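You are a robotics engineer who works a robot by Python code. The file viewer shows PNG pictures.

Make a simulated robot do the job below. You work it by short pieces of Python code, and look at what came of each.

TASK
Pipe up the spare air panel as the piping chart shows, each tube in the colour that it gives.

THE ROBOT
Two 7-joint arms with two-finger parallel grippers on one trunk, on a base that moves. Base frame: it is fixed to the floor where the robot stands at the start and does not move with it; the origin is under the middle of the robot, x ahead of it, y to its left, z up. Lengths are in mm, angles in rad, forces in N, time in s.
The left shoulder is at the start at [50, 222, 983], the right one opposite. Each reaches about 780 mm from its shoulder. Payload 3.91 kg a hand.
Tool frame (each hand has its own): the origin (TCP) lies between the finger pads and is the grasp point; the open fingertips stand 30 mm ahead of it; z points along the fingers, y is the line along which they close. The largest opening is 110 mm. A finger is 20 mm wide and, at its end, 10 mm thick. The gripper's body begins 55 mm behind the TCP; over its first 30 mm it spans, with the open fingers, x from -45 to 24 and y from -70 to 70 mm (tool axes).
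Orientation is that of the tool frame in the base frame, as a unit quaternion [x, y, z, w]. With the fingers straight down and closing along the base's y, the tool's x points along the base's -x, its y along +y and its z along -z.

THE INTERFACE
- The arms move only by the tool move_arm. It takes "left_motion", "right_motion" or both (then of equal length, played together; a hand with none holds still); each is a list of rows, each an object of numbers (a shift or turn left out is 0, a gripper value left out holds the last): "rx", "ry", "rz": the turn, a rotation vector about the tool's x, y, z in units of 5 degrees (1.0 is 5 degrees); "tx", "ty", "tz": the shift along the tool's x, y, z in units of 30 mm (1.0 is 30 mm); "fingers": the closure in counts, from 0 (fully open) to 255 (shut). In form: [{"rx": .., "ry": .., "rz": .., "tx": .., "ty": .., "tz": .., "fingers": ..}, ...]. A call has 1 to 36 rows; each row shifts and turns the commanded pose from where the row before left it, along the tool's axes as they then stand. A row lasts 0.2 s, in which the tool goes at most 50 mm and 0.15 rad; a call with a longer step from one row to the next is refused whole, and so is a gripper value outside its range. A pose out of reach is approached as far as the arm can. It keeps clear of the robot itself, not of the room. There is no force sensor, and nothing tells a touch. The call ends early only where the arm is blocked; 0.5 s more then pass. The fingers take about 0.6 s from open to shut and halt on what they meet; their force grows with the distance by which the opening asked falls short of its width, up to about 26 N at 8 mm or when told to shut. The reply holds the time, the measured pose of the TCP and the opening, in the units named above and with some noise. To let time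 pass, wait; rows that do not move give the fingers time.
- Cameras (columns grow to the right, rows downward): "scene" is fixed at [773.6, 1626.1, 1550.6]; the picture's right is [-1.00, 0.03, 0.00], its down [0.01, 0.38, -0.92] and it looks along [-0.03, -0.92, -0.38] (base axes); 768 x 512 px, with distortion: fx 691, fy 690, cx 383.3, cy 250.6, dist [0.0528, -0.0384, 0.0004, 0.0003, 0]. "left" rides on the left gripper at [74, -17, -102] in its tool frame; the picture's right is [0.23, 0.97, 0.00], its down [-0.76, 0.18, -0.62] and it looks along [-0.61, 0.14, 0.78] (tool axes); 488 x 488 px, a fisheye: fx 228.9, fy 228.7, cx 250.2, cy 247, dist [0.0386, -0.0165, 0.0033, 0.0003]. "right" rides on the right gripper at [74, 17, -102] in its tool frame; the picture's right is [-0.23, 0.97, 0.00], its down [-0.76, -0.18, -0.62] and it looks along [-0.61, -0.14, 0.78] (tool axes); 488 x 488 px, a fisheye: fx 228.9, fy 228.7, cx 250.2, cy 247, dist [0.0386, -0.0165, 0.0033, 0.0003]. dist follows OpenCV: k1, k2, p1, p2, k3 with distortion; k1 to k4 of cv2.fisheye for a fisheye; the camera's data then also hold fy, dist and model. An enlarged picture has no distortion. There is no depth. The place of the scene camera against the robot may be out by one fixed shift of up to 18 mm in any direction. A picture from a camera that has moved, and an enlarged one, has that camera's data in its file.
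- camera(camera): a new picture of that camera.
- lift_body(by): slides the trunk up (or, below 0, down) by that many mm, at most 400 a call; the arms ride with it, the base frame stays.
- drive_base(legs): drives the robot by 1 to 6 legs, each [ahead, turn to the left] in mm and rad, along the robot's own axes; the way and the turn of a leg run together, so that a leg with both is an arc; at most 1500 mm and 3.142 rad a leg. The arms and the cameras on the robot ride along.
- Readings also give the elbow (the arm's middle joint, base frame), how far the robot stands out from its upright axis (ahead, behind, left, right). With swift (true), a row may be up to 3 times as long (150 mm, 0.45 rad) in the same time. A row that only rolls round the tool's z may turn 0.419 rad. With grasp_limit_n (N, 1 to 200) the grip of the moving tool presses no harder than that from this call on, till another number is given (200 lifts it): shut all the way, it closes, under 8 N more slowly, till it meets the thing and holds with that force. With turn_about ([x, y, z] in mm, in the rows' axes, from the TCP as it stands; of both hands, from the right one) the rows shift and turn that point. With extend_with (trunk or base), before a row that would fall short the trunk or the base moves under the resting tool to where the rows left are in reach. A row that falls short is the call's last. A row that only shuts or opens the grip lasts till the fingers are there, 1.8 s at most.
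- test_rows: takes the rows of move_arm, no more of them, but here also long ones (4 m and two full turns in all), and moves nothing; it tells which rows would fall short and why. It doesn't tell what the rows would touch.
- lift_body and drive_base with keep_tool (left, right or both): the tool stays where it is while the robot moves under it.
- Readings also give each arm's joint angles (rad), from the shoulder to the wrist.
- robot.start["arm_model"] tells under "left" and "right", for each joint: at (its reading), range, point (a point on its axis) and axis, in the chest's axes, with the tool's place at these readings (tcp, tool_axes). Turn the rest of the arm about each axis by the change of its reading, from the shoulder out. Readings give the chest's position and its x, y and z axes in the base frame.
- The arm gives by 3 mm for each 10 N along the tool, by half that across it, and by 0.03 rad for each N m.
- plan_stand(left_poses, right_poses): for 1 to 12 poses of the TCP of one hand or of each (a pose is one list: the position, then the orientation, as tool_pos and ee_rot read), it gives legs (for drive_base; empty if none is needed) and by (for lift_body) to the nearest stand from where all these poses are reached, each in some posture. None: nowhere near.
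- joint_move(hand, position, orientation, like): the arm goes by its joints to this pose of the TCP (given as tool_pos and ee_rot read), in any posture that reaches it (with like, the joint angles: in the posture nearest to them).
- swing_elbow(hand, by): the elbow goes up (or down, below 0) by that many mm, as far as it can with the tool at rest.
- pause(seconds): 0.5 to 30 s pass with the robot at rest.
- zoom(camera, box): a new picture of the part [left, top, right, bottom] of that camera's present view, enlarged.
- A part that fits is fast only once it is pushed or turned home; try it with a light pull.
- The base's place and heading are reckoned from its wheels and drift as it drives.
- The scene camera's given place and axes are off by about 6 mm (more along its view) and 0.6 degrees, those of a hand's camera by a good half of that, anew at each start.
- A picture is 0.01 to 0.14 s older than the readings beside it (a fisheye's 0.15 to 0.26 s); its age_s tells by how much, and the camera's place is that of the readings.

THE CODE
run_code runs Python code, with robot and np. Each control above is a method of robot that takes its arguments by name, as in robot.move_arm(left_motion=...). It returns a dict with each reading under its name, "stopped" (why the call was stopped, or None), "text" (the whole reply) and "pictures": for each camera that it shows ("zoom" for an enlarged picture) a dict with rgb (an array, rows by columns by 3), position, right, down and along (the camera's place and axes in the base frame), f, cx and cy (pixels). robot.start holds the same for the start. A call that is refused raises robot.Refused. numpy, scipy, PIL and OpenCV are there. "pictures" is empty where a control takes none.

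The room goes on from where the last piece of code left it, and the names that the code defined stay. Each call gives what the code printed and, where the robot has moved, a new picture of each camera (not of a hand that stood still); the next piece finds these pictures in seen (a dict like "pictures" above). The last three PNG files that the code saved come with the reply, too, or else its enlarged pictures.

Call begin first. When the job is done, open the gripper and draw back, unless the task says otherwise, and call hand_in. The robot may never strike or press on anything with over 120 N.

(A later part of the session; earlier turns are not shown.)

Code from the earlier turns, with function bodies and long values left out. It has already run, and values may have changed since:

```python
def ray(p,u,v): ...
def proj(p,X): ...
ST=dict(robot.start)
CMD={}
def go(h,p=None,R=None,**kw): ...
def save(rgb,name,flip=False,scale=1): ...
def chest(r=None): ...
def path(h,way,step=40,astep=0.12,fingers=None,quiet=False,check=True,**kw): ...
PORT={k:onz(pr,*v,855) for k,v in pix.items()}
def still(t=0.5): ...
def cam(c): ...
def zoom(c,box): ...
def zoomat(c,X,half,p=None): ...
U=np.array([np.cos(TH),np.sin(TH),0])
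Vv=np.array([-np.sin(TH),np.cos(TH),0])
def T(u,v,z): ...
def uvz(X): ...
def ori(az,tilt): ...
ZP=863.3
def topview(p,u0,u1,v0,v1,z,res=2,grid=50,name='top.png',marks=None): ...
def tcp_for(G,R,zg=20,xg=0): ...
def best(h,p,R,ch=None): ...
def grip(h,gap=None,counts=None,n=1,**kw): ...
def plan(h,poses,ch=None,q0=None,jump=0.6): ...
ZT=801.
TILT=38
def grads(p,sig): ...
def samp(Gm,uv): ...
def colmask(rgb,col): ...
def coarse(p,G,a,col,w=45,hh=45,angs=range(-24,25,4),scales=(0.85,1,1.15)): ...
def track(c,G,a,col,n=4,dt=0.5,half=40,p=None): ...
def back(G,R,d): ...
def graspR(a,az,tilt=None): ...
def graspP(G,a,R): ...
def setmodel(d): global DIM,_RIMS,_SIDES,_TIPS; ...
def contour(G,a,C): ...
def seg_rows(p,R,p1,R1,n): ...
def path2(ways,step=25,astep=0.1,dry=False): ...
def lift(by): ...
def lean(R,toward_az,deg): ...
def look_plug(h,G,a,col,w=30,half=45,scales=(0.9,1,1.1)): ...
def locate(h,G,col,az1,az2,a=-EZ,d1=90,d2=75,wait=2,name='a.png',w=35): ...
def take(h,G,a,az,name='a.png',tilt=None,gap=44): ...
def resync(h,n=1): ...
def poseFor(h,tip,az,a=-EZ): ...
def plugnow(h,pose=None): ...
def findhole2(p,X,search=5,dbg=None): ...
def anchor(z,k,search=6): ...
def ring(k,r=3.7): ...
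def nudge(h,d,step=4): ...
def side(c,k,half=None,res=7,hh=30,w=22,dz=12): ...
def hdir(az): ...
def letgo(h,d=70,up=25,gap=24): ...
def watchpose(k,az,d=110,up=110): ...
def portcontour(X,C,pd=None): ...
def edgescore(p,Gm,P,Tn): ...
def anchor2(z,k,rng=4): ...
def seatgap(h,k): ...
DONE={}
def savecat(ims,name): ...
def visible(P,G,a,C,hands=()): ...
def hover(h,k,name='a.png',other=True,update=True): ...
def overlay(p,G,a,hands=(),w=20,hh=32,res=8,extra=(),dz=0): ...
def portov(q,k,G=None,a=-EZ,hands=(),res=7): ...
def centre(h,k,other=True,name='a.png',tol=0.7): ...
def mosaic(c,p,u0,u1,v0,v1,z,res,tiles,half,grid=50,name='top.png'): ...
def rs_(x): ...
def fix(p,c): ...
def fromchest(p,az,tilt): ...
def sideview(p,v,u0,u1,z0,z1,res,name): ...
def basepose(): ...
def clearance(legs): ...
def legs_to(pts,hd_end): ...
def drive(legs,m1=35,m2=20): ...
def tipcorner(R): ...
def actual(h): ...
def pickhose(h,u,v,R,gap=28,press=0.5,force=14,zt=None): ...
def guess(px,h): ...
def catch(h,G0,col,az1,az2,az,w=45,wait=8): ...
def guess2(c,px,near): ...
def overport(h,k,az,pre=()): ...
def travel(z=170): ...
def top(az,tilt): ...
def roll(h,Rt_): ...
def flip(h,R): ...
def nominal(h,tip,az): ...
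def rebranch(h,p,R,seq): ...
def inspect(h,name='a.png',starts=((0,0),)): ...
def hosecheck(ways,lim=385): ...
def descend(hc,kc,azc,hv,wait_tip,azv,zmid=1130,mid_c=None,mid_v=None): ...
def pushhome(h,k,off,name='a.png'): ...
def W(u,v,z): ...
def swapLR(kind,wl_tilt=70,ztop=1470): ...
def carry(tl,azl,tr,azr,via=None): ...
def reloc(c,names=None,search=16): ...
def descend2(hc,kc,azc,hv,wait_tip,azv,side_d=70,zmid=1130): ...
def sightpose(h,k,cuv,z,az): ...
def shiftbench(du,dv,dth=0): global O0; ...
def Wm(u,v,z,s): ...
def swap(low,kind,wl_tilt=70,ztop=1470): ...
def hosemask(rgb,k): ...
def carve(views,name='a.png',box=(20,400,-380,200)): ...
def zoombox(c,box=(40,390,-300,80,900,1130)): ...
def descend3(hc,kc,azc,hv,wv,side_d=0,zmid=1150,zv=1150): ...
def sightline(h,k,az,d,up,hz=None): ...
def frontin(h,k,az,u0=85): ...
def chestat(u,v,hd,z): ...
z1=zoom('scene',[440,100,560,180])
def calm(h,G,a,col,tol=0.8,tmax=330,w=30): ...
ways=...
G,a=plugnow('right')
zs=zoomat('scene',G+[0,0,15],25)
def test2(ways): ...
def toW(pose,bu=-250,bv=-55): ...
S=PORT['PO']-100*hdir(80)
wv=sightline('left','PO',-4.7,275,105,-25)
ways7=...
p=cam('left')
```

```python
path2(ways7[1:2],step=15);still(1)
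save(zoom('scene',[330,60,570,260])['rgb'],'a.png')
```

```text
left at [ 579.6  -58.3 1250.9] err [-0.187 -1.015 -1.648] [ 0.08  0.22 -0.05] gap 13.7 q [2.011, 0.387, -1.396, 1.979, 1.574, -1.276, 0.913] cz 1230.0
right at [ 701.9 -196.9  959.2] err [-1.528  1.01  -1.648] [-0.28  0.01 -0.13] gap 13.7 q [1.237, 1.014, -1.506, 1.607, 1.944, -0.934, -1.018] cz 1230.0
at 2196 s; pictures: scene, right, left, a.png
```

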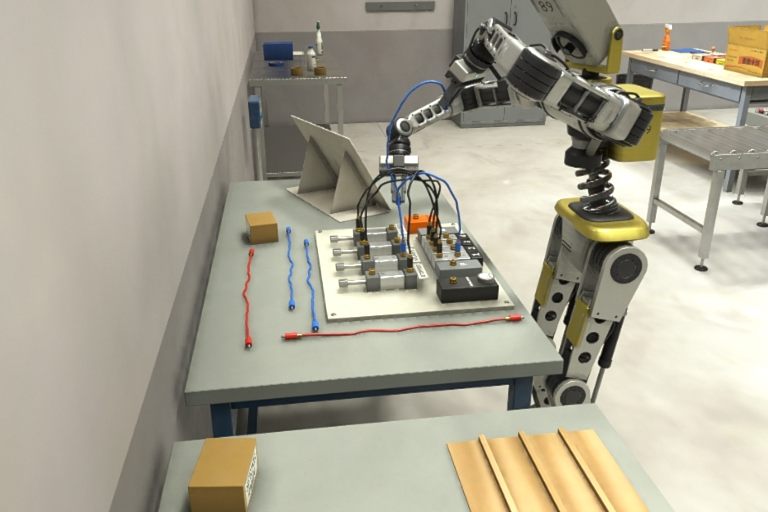

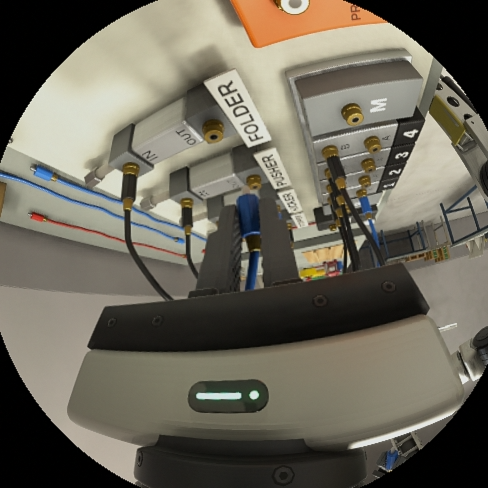

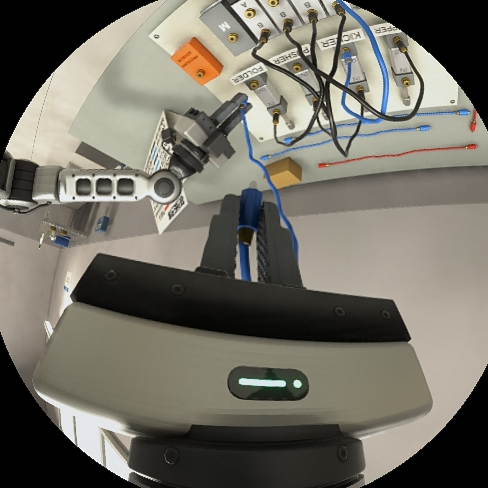

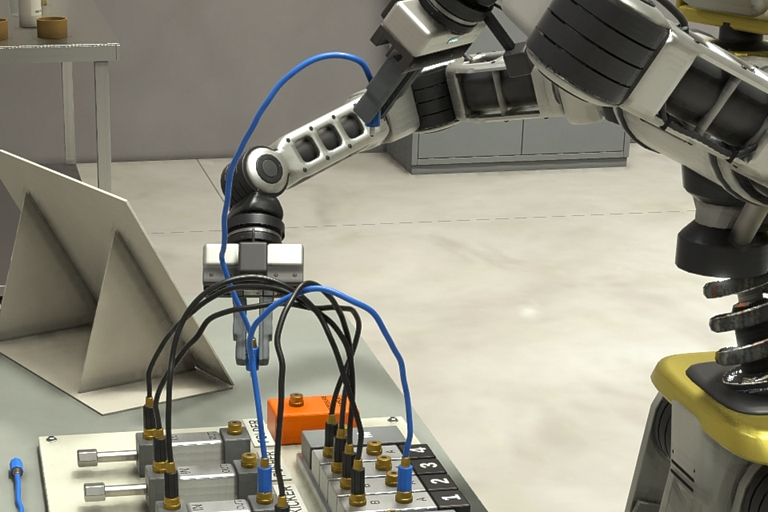

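```python
path2(ways7[2:4],step=10);still(1)
save(zoom('scene',[330,60,570,260])['rgb'],'a.png')
hover('right','PO','b.png',other=False,update=False)
```

```text
right at [706.3 -96.9 914.2] err [-1.685  1.113 -2.648] [-0.18 -0.05  0.28] gap 13.7 q [1.208, 0.735, -1.573, 1.503, 1.805, -0.801, -0.845] cz 1227.0
PO tip [-3.11  0.58  7.99] lean [-0.5 -1.6] in tool [ 2.2 -0.  24.1] 39.4 shifts [2.2] port [5.2] fit 8.3
at 2201 s; pictures: scene, right, left, a.png, b.png
```

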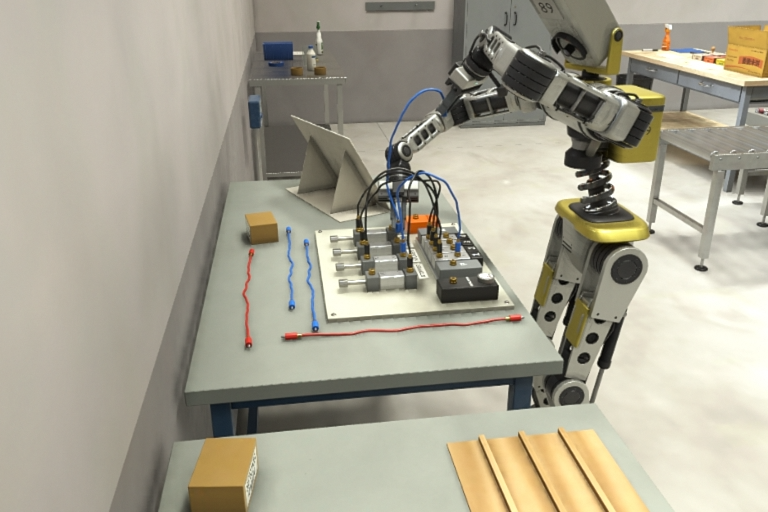

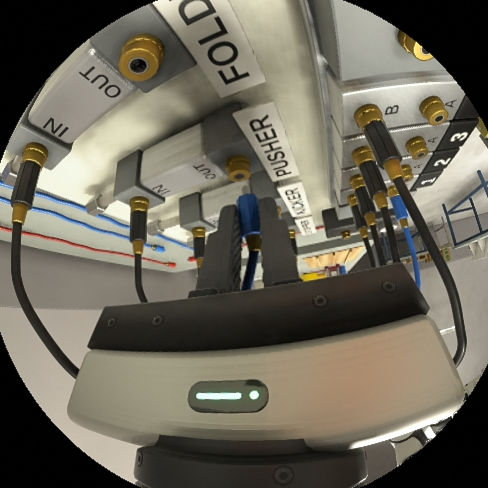

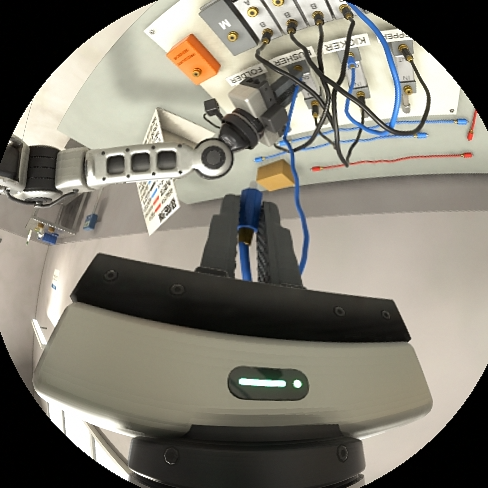

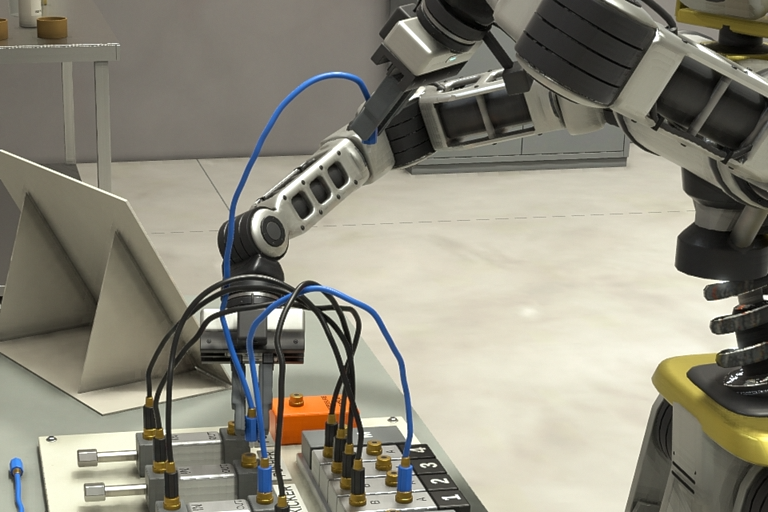

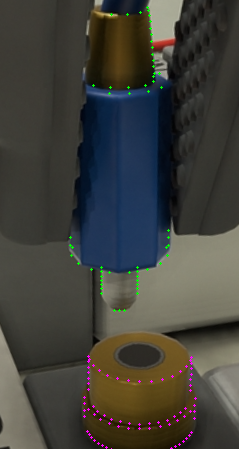

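```python
resync('left')
wv=sightline('left','PO',-4.7,295,108,-25);print('watch tip',uvz(plugnow('left',wv)[0]))
path('left',[poseFor('left',T(65,-160,1130),-32)+(15,),poseFor('left',T(60,-170,960),-25)+(15,),wv+(10,)]);still(1)
save(zoom('scene',[330,100,570,280])['rgb'],'a.png')
hover('right','PO','b.png',update=False)
```

```text
watch tip [  84.657 -162.068  915.934]
left at [ 536.3 -120.3  936.1] err [ 1.824 -0.927 -0.382] [ 0.04  0.06 -0.15] gap 13.7 q [1.639, -0.161, -2.121, 1.981, 0.696, -1.239, 2.028] cz 1227.7
PO tip [-3.06  0.95  8.3 ] lean [-0.2 -0.8] in tool [ 2.2 -0.1 23.9] 38.6 shifts [2.2, 2.0] port [5.5, 6.5] fit 7.1
at 2207 s; pictures: scene, left, a.png, b.png
```

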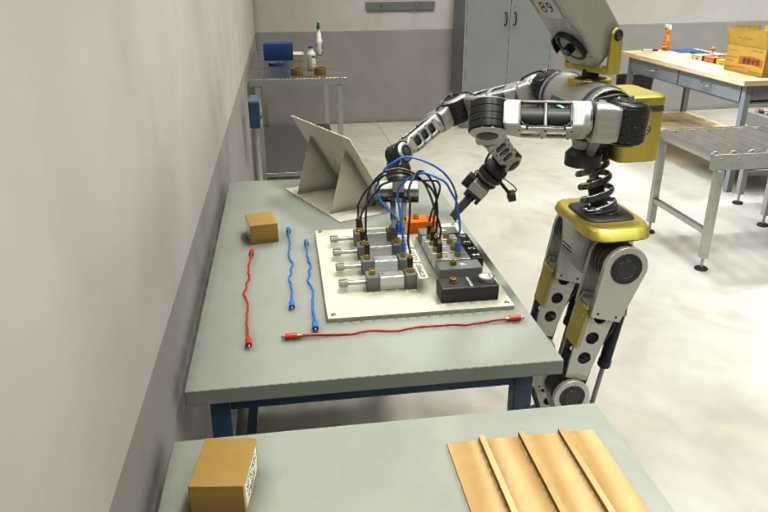

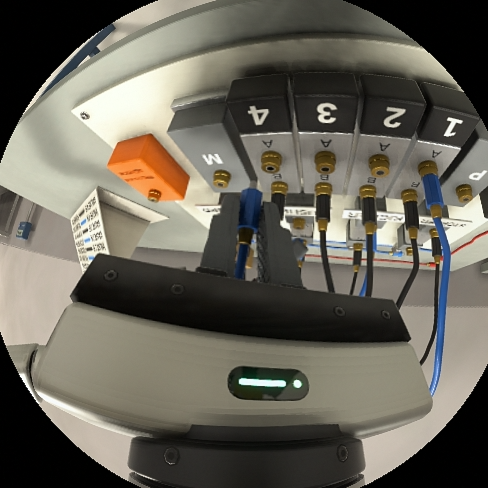

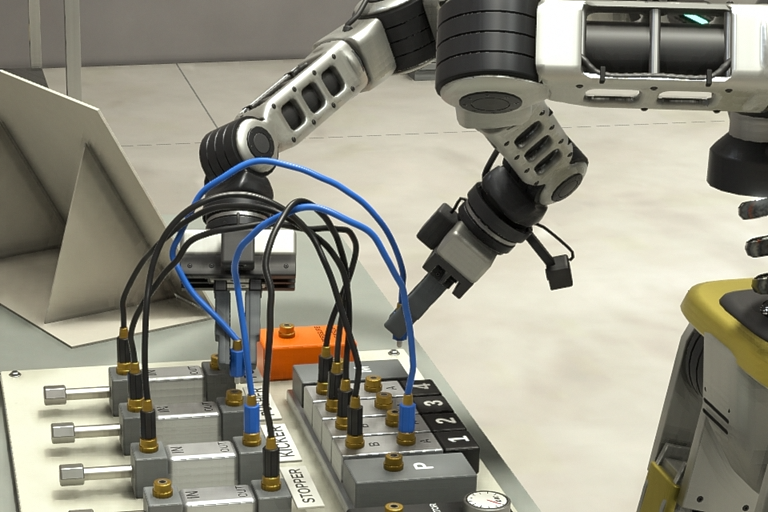

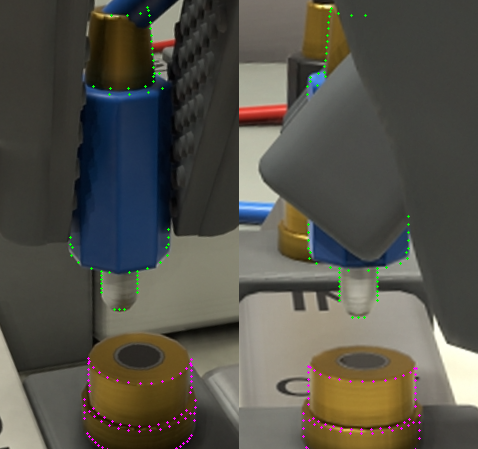

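```python
off=centre('right','PO');print(off)
```

```text
PO tip [-3.07  0.94  8.26] lean [-0.2 -0.8] in tool [ 2.2 -0.  23.9] 38.6 shifts [2.2, 2.0] port [5.6, 6.5] fit 7.2
PO tip [ 0.76 -0.69  6.6 ] lean [-0.2 -0.8] in tool [ 2.1 -0.  24. ] 38.6 shifts [2.1, 2.2] port [5.8, 7.3] fit 6.9
PO tip [-0.41  0.51  4.01] lean [-0.3 -1. ] in tool [ 2.9  0.1 23.7] 38.8 shifts [2.0, 2.0] port [5.9, 6.8] fit 6.2
PO tip [-0.54 -0.51  3.06] lean [-0.3 -0.9] in tool [ 3.   0.2 22.9] 38.6 shifts [1.9, 2.1] port [5.8, 6.7] fit 6.2
PO tip [0.55 1.01 1.75] lean [-0.2 -0.7] in tool [ 2.5  0.1 23.2] 38.4 shifts [2.4, 2.0] port [6.0, 6.9] fit 6.6
PO tip [ 0.61 -1.11  0.29] lean [ 0.  -0.6] in tool [ 2.6  0.1 23.1] 38.5 shifts [2.4, 2.1] port [5.9, 7.0] fit 6.7
PO tip [ 0.59 -1.01  1.8 ] lean [-0.3 -0.7] in tool [ 2.3  0.  23.6] 38.4 shifts [0.9, 2.1] port [5.8, 7.0] fit 6.5
PO tip [-0.3   0.2   2.86] lean [-0.2 -0.5] in tool [ 2.2  0.1 23.5] 38.3 shifts [1.9, 2.0] port [5.8, 6.8] fit 6.3
[-0.323  0.159  2.857]
at 2216 s; pictures: scene, right, a.png
```

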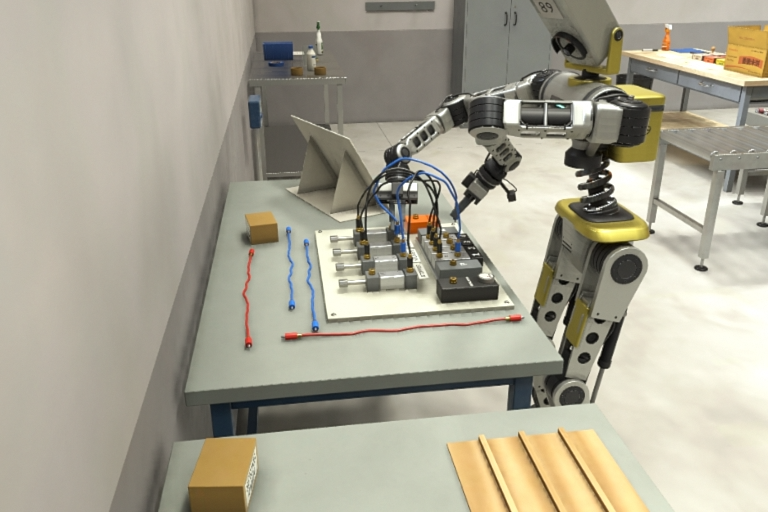

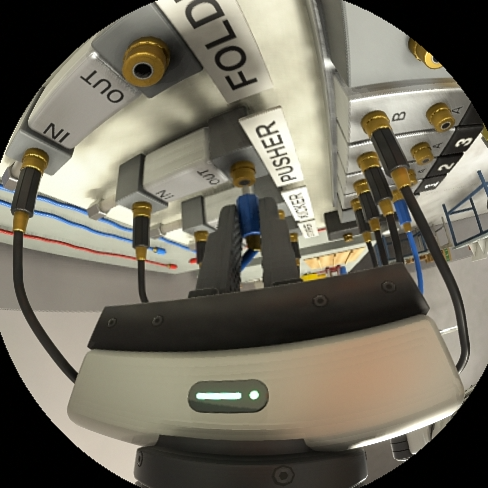

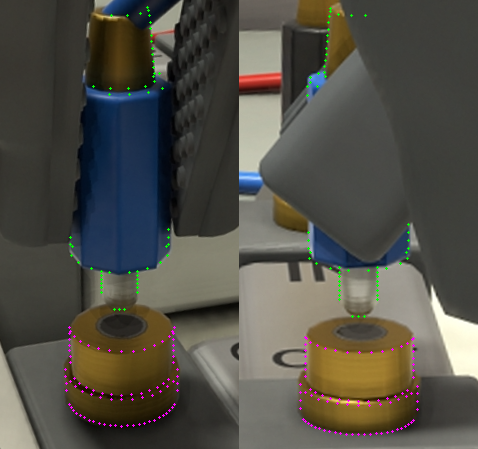

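```python
pushhome('right','PO',off,'a.png')
```

```text
PO entered: gap 6.4 lat 0.3 slip 0.2 | over 6.5: gap -0.9 slip 0.5 | pulled: gap -0.7 slip 0.6
at 2222 s; pictures: scene, right, a.png
```

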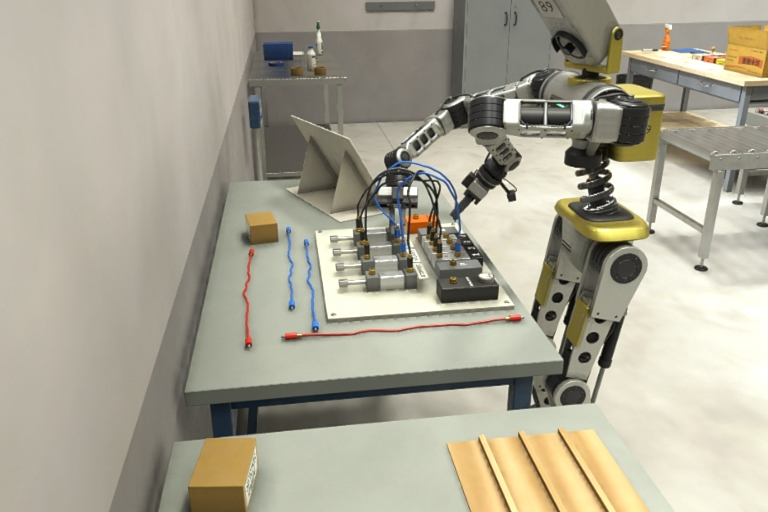

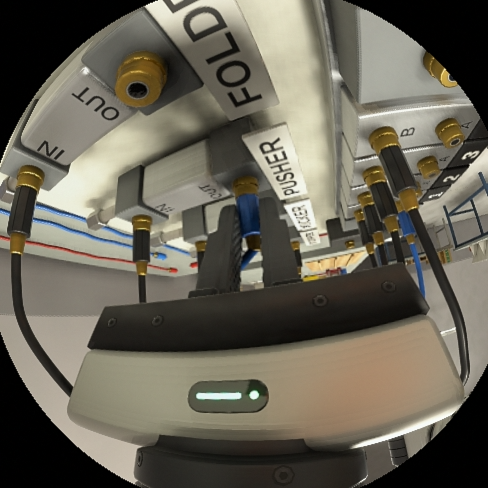

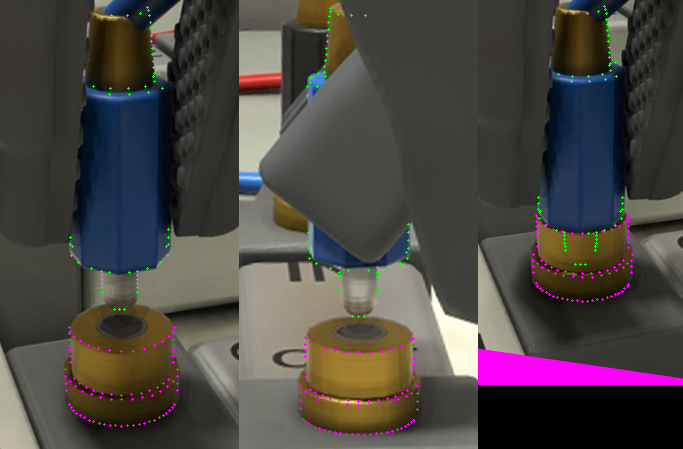

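```python
letgo('right',d=110,up=40)
wp=sightline('right','A4',80,280,100)
path('right',[(T(190,-330,960),None,20),wp+(20,)]);grip('right',70)
resync('left')
path('left',[poseFor('left',PORT['A4']+[0,0,30],-20)+(10,),poseFor('left',PORT['A4']+[0,0,11],-20)+(8,)],quiet=True);still(1)
save(zoom('scene',[330,100,570,280])['rgb'],'a.png')
hover('left','A4','b.png',update=False)
```

```text
right gap 24.6 None
right at [ 580.9 -275.   928.3] err [-0.506  2.475 -0.182] [-0.29 -0.4   0.07] gap 24.6 q [1.0, 1.436, -1.492, 1.988, 1.948, -0.773, -1.175] cz 1230.5
right gap 69.5 None
A4 tip [ 0.26 -1.07  9.15] lean [-0.3  0.2] in tool [ 2.2  0.3 24.9] 38.1 shifts [1.1, 1.8] port [7.9, 7.0] fit 7.7
at 2232 s; pictures: scene, right, left, a.png, b.png
```

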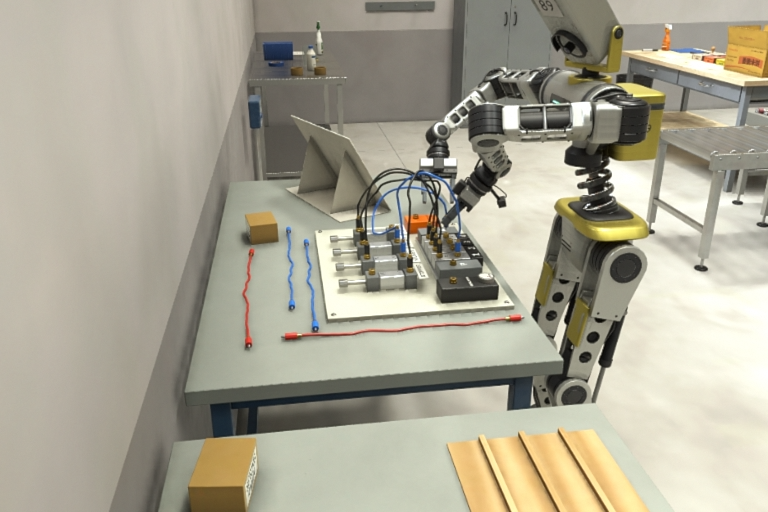

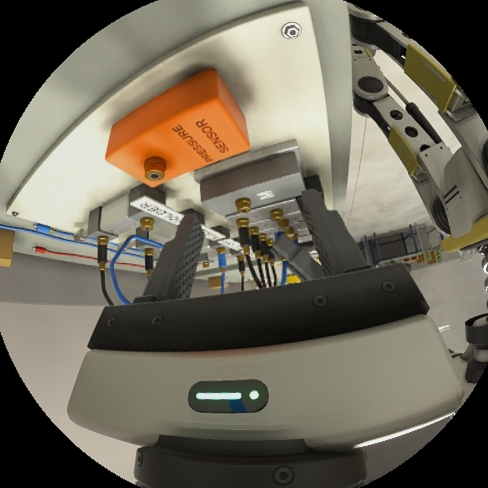

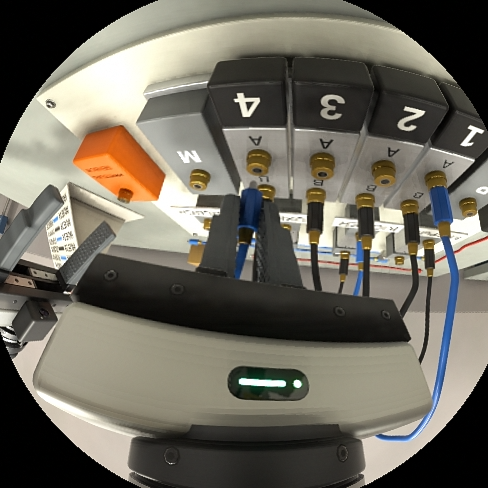

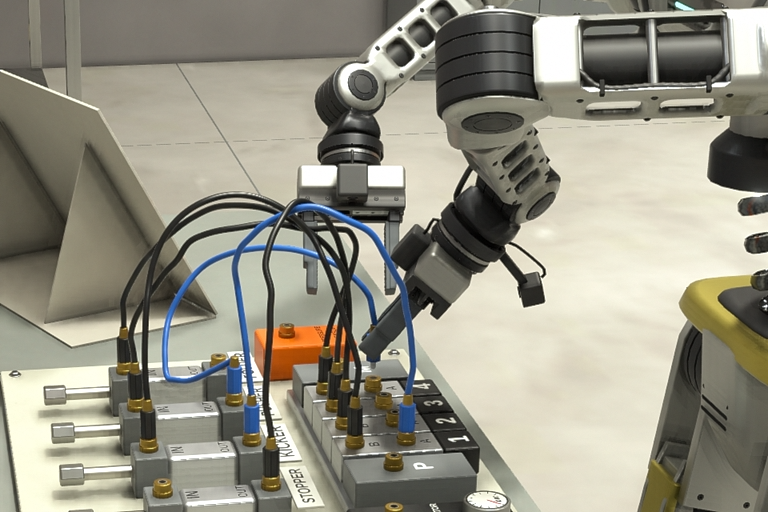

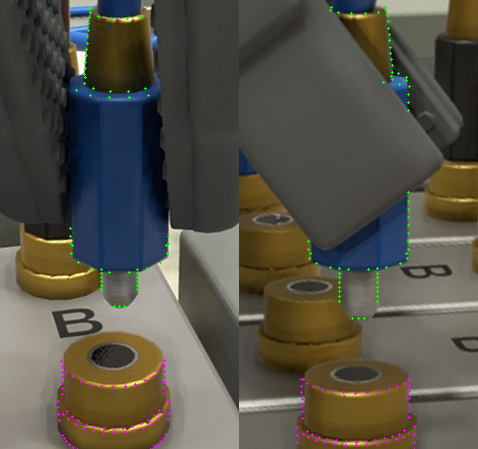

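```python
off=centre('left','A4');print(off)
```

```text
A4 tip [ 0.27 -1.07  9.17] lean [-0.2  0.2] in tool [ 2.2  0.3 24.8] 38.0 shifts [1.1, 1.8] port [7.9, 7.0] fit 7.8
A4 tip [ 0.28 -0.15  5.95] lean [-0.3  0.1] in tool [ 2.1  0.2 24.9] 38.1 shifts [3.3, 1.8] port [7.9, 7.0] fit 7.7
A4 tip [ 0.6  -0.17  4.73] lean [0.4 0. ] in tool [ 2.8  0.  23.5] 37.5 shifts [0.7, 1.9] port [7.8, 7.0] fit 7.6
A4 tip [0.19 0.8  2.37] lean [0.3 0.1] in tool [ 2.   0.3 25.7] 37.6 shifts [2.2, 1.9] port [6.8, 7.0] fit 7.5
A4 tip [-0.31 -0.13  2.32] lean [-0.3  0.3] in tool [ 2.1  0.2 25. ] 38.2 shifts [2.4, 1.9] port [6.9, 7.1] fit 7.6
[-0.294 -0.165  2.316]
at 2236 s; pictures: scene, left, a.png
```

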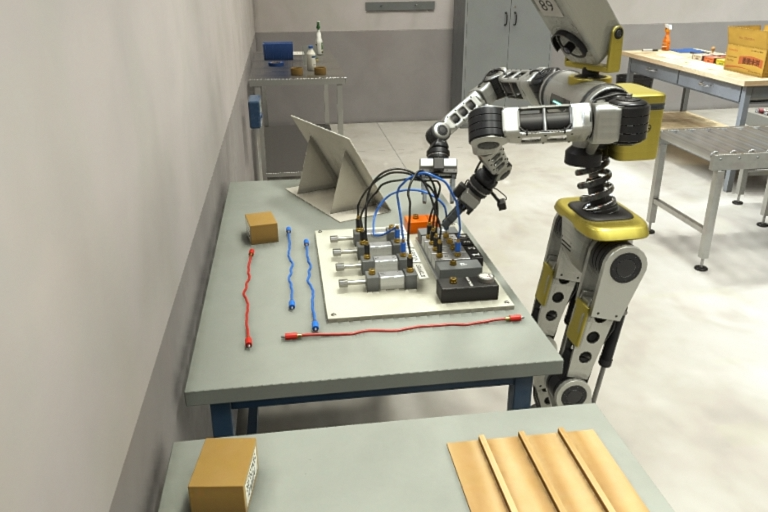

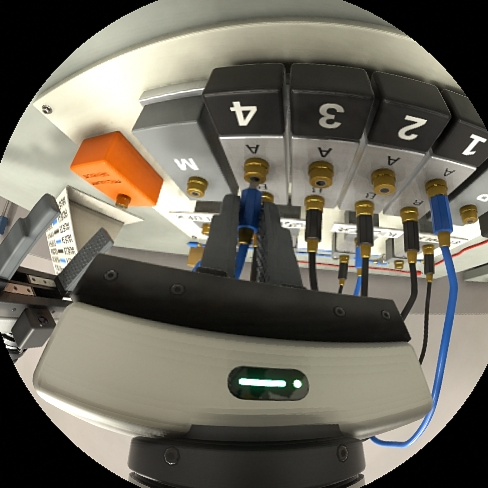

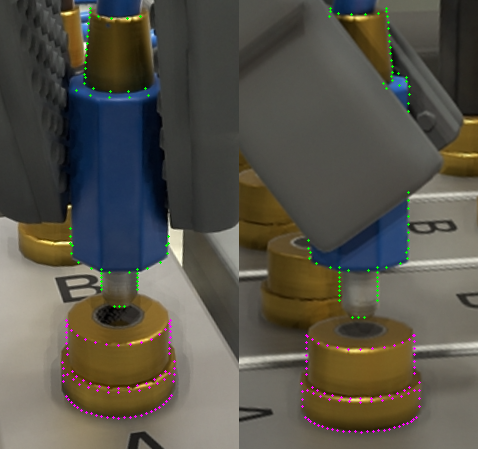

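```python
pushhome('left','A4',off,'b.png')
letgo('left',d=90,up=40);still(2)
save(zoom('scene',[330,130,510,280])['rgb'],'a.png')
save(zoomat('right',T(260,-160,930),80)['rgb'],'c.png')
```

```text
A4 entered: gap 5.5 lat 0.0 slip -0.1 | over 6.5: gap -0.5 slip -0.1 | pulled: gap -0.3 slip -0.2
left gap 24.8 None
at 2248 s; pictures: scene, left, b.png, a.png, c.png
```

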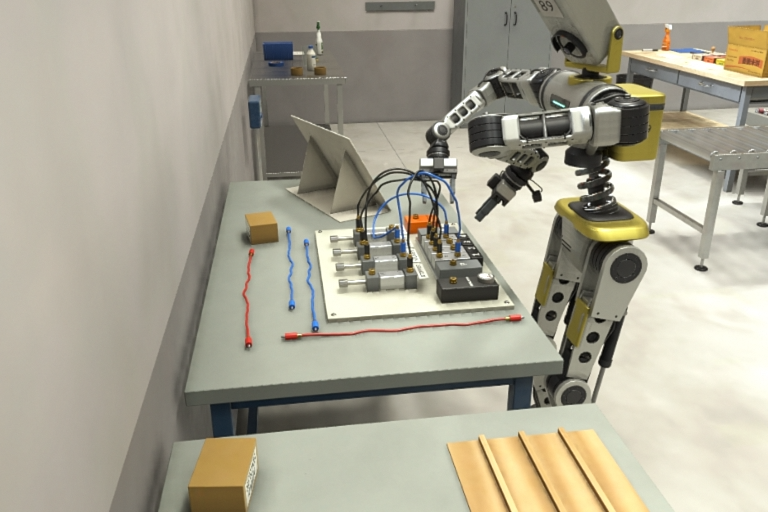

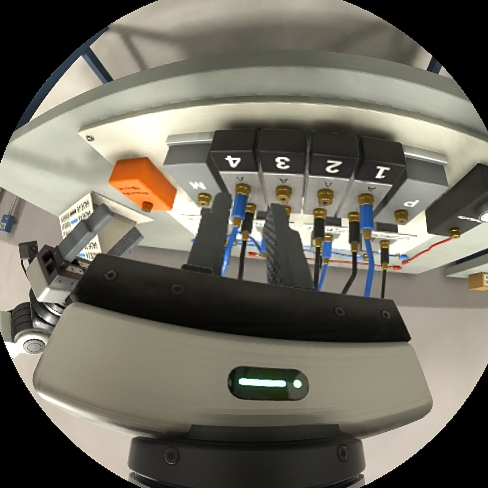

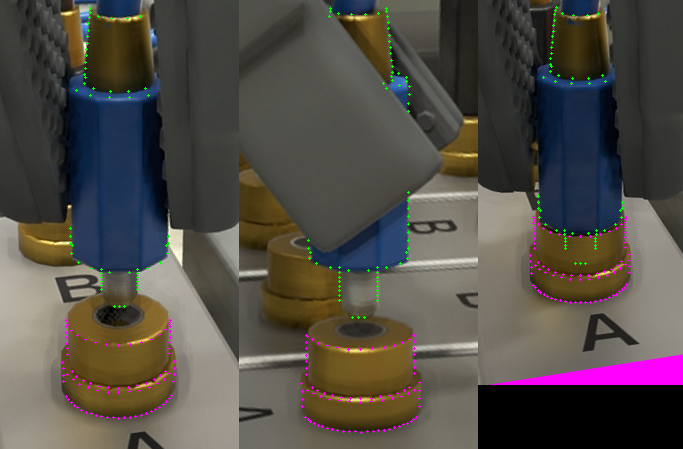

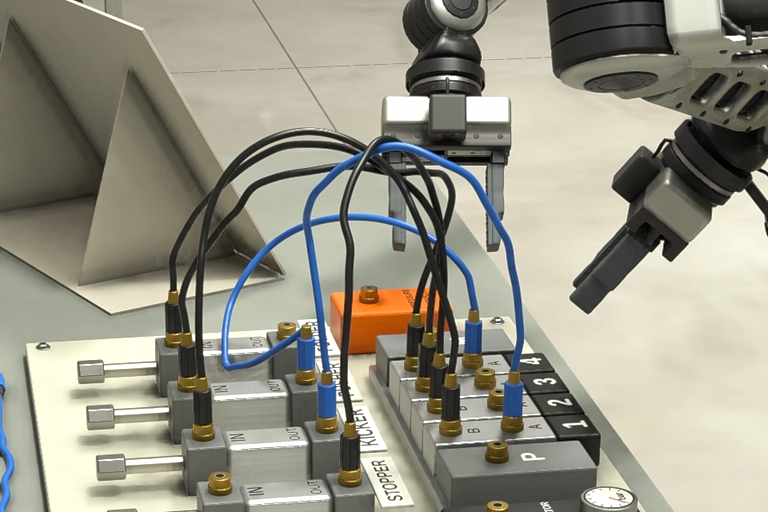

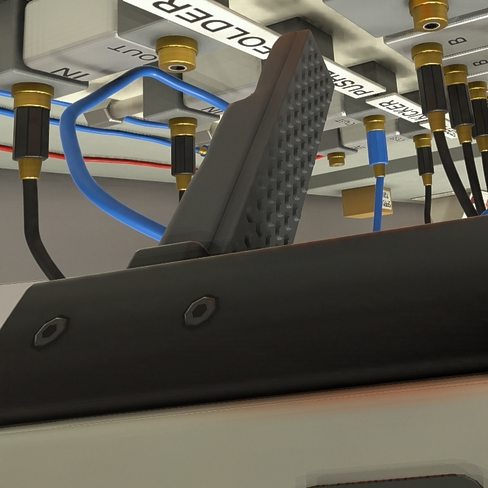

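```python
path2([{'left':(T(20,-100,1100),ori(-25,TILT)),'right':(T(130,-400,1080),ori(70,TILT))},{'left':(T(60,100,1250),ori(-30,TILT)),'right':(T(200,-290,1180),ori(60,15))}]);still(1)
p1=cam('right');topview(p1,60,420,-360,0,ZP+20,res=2,name='a.png',marks=PORT.values())
z1=zoomat('right',T(240,-200,920),90,p1);save(z1['rgb'],'b.png')
```

```text
Traceback (most recent call last):
  File "code146", line 1, in <module>
    path2([{'left':(T(20,-100,1100),ori(-25,TILT)),'right':(T(130,-400,1080),ori(70,TILT))},{'left':(T(60,100,1250),ori(-30,TILT)),'right':(T(200,-290,1180),ori(60,15))}]);still(1)
    ~~~~~^^^^^^^^^^^^^^^^^^^^^^^^^^^^^^^^^^^^^^^^^^^^^^^^^^^^^^^^^^^^^^^^^^^^^^^^^^^^^^^^^^^^^^^^^^^^^^^^^^^^^^^^^^^^^^^^^^^^^^^^^^^^^^^^^^^^^^^^^^^^^^^^^^^^^^^^^^^^^^^^^^
  File "code36", line 15, in path2
    if 'every row is in reach' not in t: raise RuntimeError('not reachable: '+t)
                                         ^^^^^^^^^^^^^^^^^^^^^^^^^^^^^^^^^^^^^^^
RuntimeError: not reachable: left hand would fall short: row 3, 4, 5, 6, 7 (row 3: joint 4 at its end (1 is at the shoulder); short by 5.0 mm and 0.0 rad; another posture of the arm reaches the last pose; with extend_with the robot looks for a place from which the rows are in reach)
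at 2249 s; pictures: scene, right, left
```

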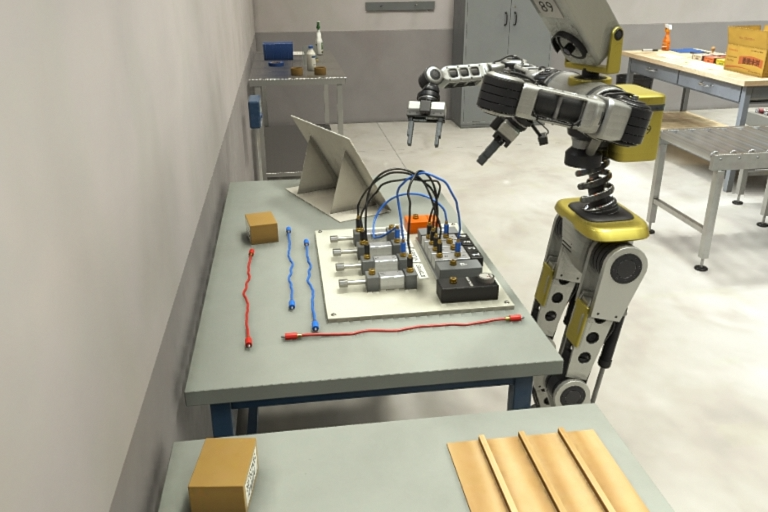

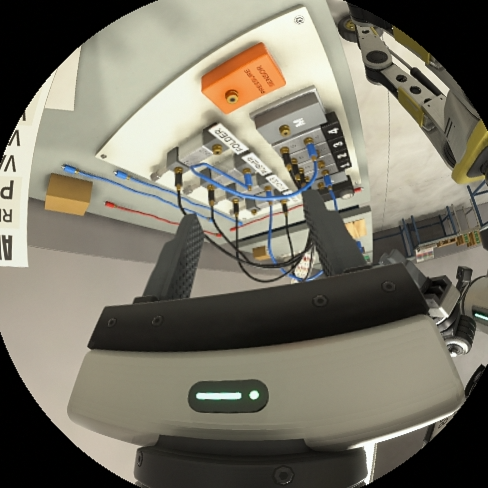

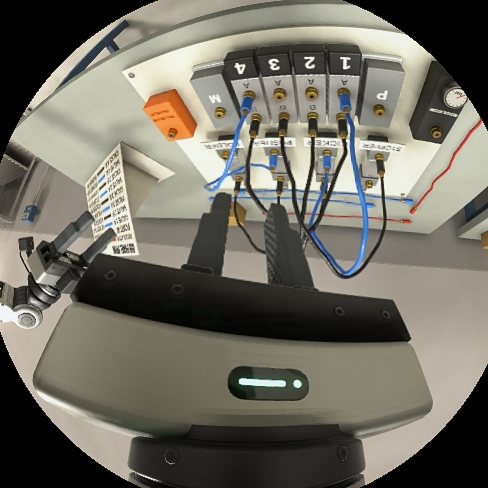

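```python
pl=cam('left');pr=cam('right')
zl=zoomat('left',T(230,-210,920),70,pl);zr=zoomat('right',T(230,-210,920),85,pr)
go('right',T(230,-330,1150),ori(60,10));still(1)
p1=cam('right');z1=zoomat('right',T(230,-210,920),90,p1)
save(np.hstack([zl['rgb'],zr['rgb'],z1['rgb']]),'a.png')
```

```text
right at [ 711.4 -270.5 1149.2] err [-1.128  0.634 -0.8  ] [ 0.06 -0.17  0.08] gap 69.5 q [1.62, 0.976, -1.286, 1.616, 1.681, -1.733, -0.374] cz 1228.6
at 2252 s; pictures: scene, right, a.png
```

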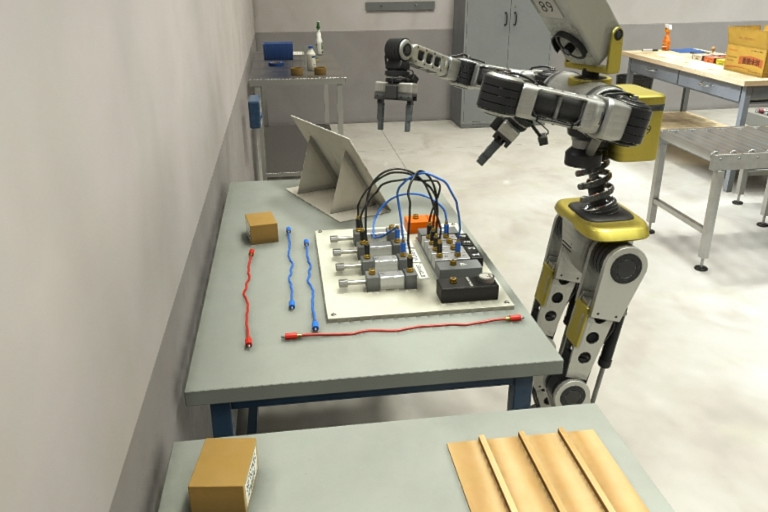

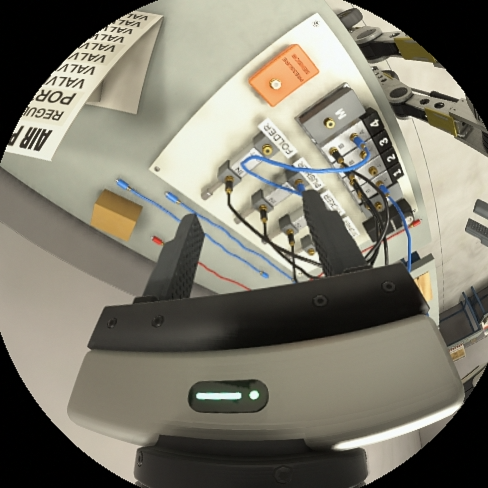

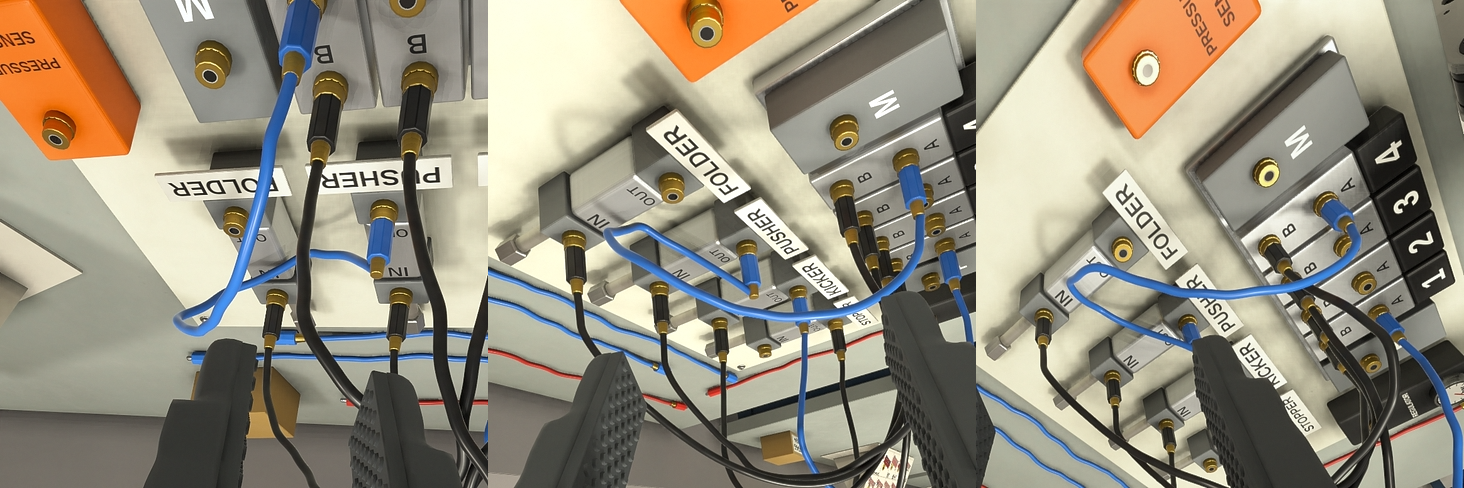

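```python
def dens(pts,n=12):
    pts=np.array(pts,float);return np.vstack([np.linspace(a,b,n,endpoint=False) for a,b in zip(pts,pts[1:])]+[pts[-1:]])
cl=[(293,78),(275,130),(262,190),(245,260),(225,305),(200,330),(178,320),(200,303),(240,285),(280,268),(315,254),(350,260),(375,275)]
cr=[(430,212),(428,250),(400,285),(360,308),(300,317),(240,308),(180,285),(135,255),(120,233),(140,226),(180,240),(225,265),(265,292)]
c1=[(372,228),(380,250),(350,275),(300,292),(240,295),(180,282),(125,268),(100,272),(98,290),(130,312),(170,330),(210,345)]
Dr,D1=dens(cr),dens(c1)
for q in cl:
    o,d=ray(zl,*q);ts=np.arange(120,600,2.);X=o+ts[:,None]*d
    e=np.array([np.linalg.norm(Dr-proj(zr,x),axis=1).min()+np.linalg.norm(D1-proj(z1,x),axis=1).min() for x in X]);i=e.argmin();print(q,uvz(X[i]).round(0),round(e[i],1))
```

```text
(293, 78) [ 114. -159.  901.] 2.7
(275, 130) [ 117. -164.  923.] 2.1
(262, 190) [ 131. -171.  942.] 3.7
(245, 260) [ 158. -186.  957.] 2.5
(225, 305) [ 288. -258.  901.] 2.1
(200, 330) [ 205. -228.  968.] 10.1
(178, 320) [ 261. -276.  929.] 5.4
(200, 303) [ 281. -274.  903.] 1.1
(240, 285) [ 176. -195.  959.] 3.1
(280, 268) [ 300. -226.  863.] 7.5
(315, 254) [ 297. -200.  855.] 2.2
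(350, 260) [ 268. -166.  881.] 3.4
(375, 275) [ 260. -146.  898.] 19.8
at 2252 s; pictures: none, as the robot has not moved
```

```python
drive([[-170,0]])
path2([{'left':(W(230,100,1200),ori(-25,45)),'right':(W(230,-330,1280),ori(40,40))}])
travel()
lift(1045-chest()[0][2])
L=legs_to([(-348,189,-1),(-195,60,1)],-40);print(np.round(L,2),clearance(L),uvz(CMD['left'][0]),uvz(CMD['right'][0]))
```

```text
clearance (221, 106, (-420, -53, np.float64(0.5)))
base [-424.9  -53.2    0.4]
left at [ 472.   130.2 1200.7] err [ 0.316 -2.891  0.7  ] [-0.2  -0.06 -0.26] gap 24.8 q [1.831, 1.007, -1.484, 2.152, 1.318, -1.161, 0.799] cz 1231.0
right at [ 527.6 -294.8 1280. ] err [ 0.624 -1.46   0.   ] [ 0.26 -0.12 -0.01] gap 69.5 q [1.684, 1.171, -1.035, 1.784, 1.782, -1.48, -0.002] cz 1231.0
[[   0.     -1.88]
 [-254.05    0.  ]
 [   0.      1.18]
 [ 200.12    0.  ]] (40, 26, (-195, 60, np.float64(-40.1))) [  45.696  210.923 1216.5  ] [  46.719 -312.353 1215.3  ]
at 2264 s; pictures: scene, right, left
```

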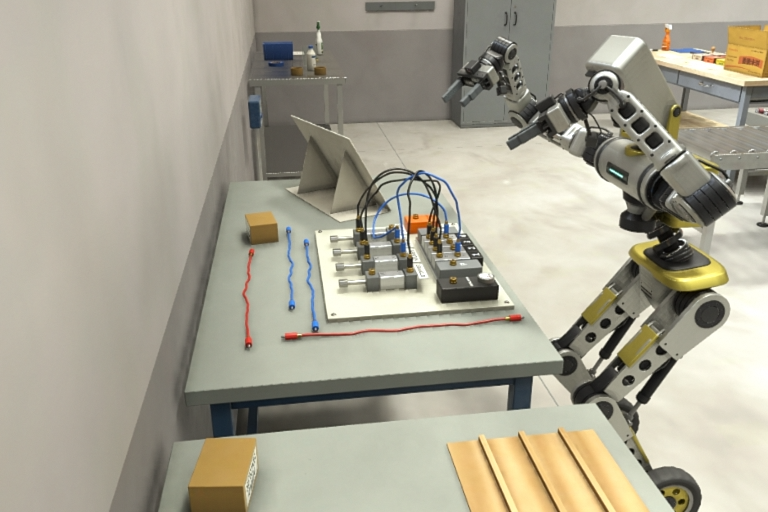

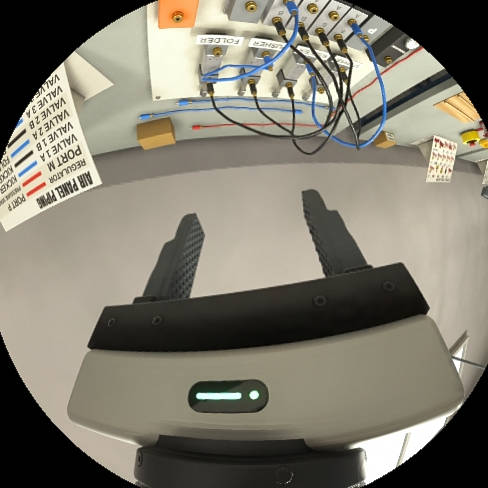

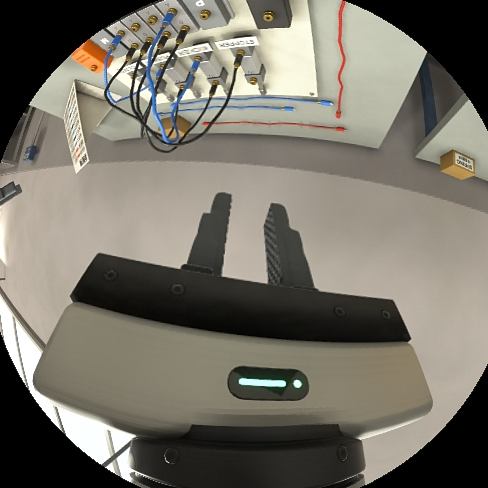

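```python
Rp=ori(-66,38)
for (bu,bv) in [(-195,60),(-225,85),(-255,110)]:
  for z in (1047,1120):
    ch=chestat(bu,bv,-40,z)
    for (u,v) in ((493,100),(544,-17)):
        seq=[(T(u,v,1000),Rp),(T(u,v,830),Rp),(T(u,v,1000),Rp),(T(u,v+20,1240),ori(-60,45)),(T(380,230,1360),ori(-50,50))]
        m,qs=plan('left',seq,ch=ch);print(bu,bv,z,(u,v),m,end=' | ')
    print()
```

```text
-195 60 1047 (493, 100) 0.28 | -195 60 1047 (544, -17) -1 | 
-195 60 1120 (493, 100) 0.17 | -195 60 1120 (544, -17) 0.08 | 
-225 85 1047 (493, 100) 0.12 | -225 85 1047 (544, -17) -1 | 
-225 85 1120 (493, 100) 0.17 | -225 85 1120 (544, -17) -1 | 
-255 110 1047 (493, 100) -1 | -255 110 1047 (544, -17) -1 | 
-255 110 1120 (493, 100) 0.25 | -255 110 1120 (544, -17) -1 |
at 2264 s; pictures: none, as the robot has not moved
```

```python
for (bu,bv,hd) in [(-195,60,-40),(-225,85,-40),(-200,0,-40)]:
  for z in (1047,1120):
    ch=chestat(bu,bv,hd,z)
    for (u,v) in ((493,100),(544,-17)):
        o=[]
        for az,t in ((-66,38),(-60,45),(-60,30)):
            b_=best('left',T(u,v,830),ori(az,t),ch);o.append(None if b_ is None else b_[0])
        for P,R in [(T(u,v,1000),Rp),(T(u,v+20,1240),ori(-60,45)),(T(u,v+20,1240),ori(-60,65)),(T(380,230,1360),ori(-50,50)),(T(380,130,1360),ori(-50,65))]:
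            b_=best('left',P,R,ch);o.append(None if b_ is None else b_[0])
        print(bu,bv,z,(u,v),[None if x is None else float(x) for x in o])
```

```text
-195 60 1047 (493, 100) [1.05, 0.97, 1.04, 0.76, 0.43, 0.69, 0.3, 0.54]
-195 60 1047 (544, -17) [1.03, 1.16, 1.0, 0.85, None, 0.84, 0.3, 0.54]
-195 60 1120 (493, 100) [1.15, 1.07, 1.12, 0.93, 0.62, 0.84, 0.46, 0.71]
-195 60 1120 (544, -17) [0.92, 1.04, 0.9, 0.96, 0.68, 1.0, 0.46, 0.71]
-225 85 1047 (493, 100) [1.06, 1.13, 1.01, 0.8, 0.47, 0.73, 0.29, 0.5]
-225 85 1047 (544, -17) [0.72, 0.9, 0.66, 0.66, None, 0.51, 0.29, 0.5]
-225 85 1120 (493, 100) [1.12, 1.23, 1.15, 0.92, 0.59, 0.9, 0.47, 0.7]
-225 85 1120 (544, -17) [0.54, 0.75, 0.5, 0.75, None, 0.87, 0.47, 0.7]
-200 0 1047 (493, 100) [1.02, 1.01, 1.05, 0.78, 0.41, 0.7, 0.21, 0.53]
-200 0 1047 (544, -17) [1.06, 1.19, 1.0, 0.8, None, 0.76, 0.21, 0.53]
-200 0 1120 (493, 100) [1.06, 1.09, 1.12, 0.88, 0.6, 0.77, 0.4, 0.66]
-200 0 1120 (544, -17) [0.95, 1.07, 0.96, 0.93, 0.64, 0.91, 0.4, 0.66]
at 2264 s; pictures: none, as the robot has not moved
```

```python
lift(1120-chest()[0][2])
drive(legs_to([(-348,189,-1),(-225,85,1)],-40))
Rp=ori(-66,38)
seq=[(T(493,110,1150),ori(-62,45)),(T(493,100,1000),Rp),(T(493,100,830),Rp),(T(493,100,1000),Rp),(T(490,110,1240),ori(-60,62)),(T(380,200,1380),ori(-50,65))]
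print(uvz(CMD['left'][0]),uvz(CMD['right'][0]),plan('left',[CMD['left']]+seq,q0=ST['left_joint angles'])[0],plan('left',seq)[0])
```

```text
clearance (70, 26, (-225, 85, np.float64(-40.0)))
base [-233.6   86.2  -39.9]
[ 298.277  -14.728 1291.   ] [ -37.362 -417.212 1290.4  ] 0.44 0.44
at 2278 s; pictures: scene, right, left
```

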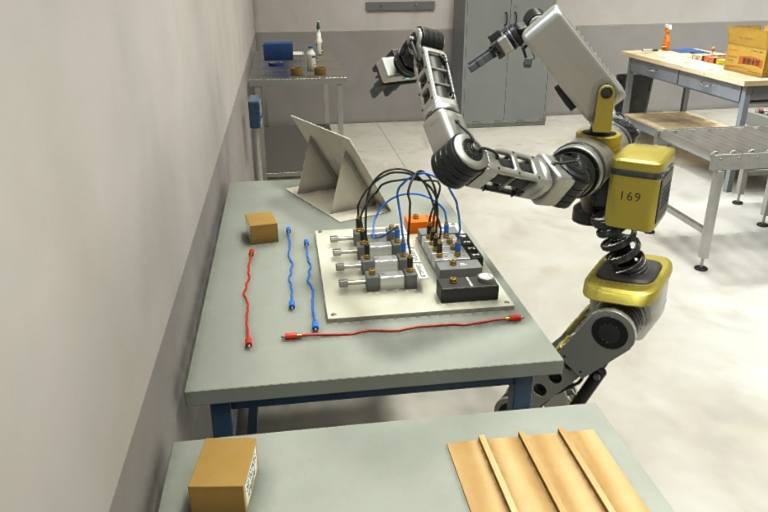

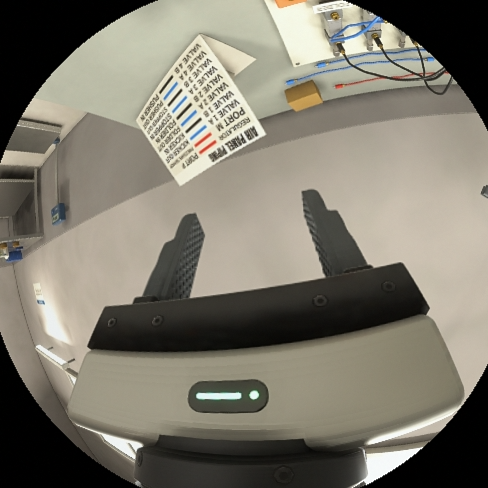

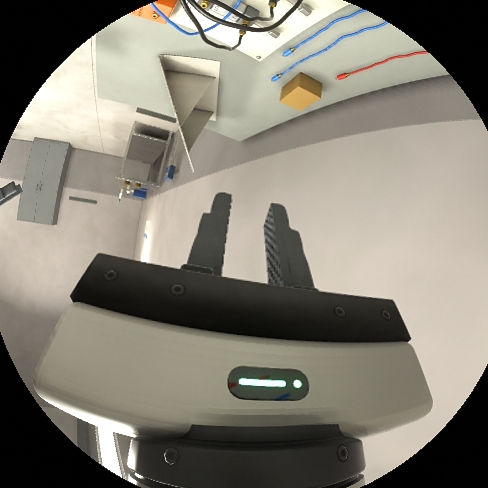

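```python
path('left',[(T(470,130,1250),ori(-62,55)),(T(493,170,1120),ori(-64,38)),(T(493,170,990),ori(-66,25))],step=25);still(0.5)
print(ST['left_elbow'] if 'left_elbow' in ST else [k for k in ST])
p=cam('left');topview(p,400,620,-60,280,ZT+3,res=2.5,grid=20,name='a.png')
```

```text
left at [908.  257.2 992.2] err [-1.053 -1.333  2.2  ] [-0.02 -0.03 -0.03] gap 24.8 q [1.6, 1.295, -1.454, 1.157, 1.766, -1.346, -0.607] cz 1120.6
[597.0, 426.0, 1123.7]
at 2283 s; pictures: scene, left, a.png
```

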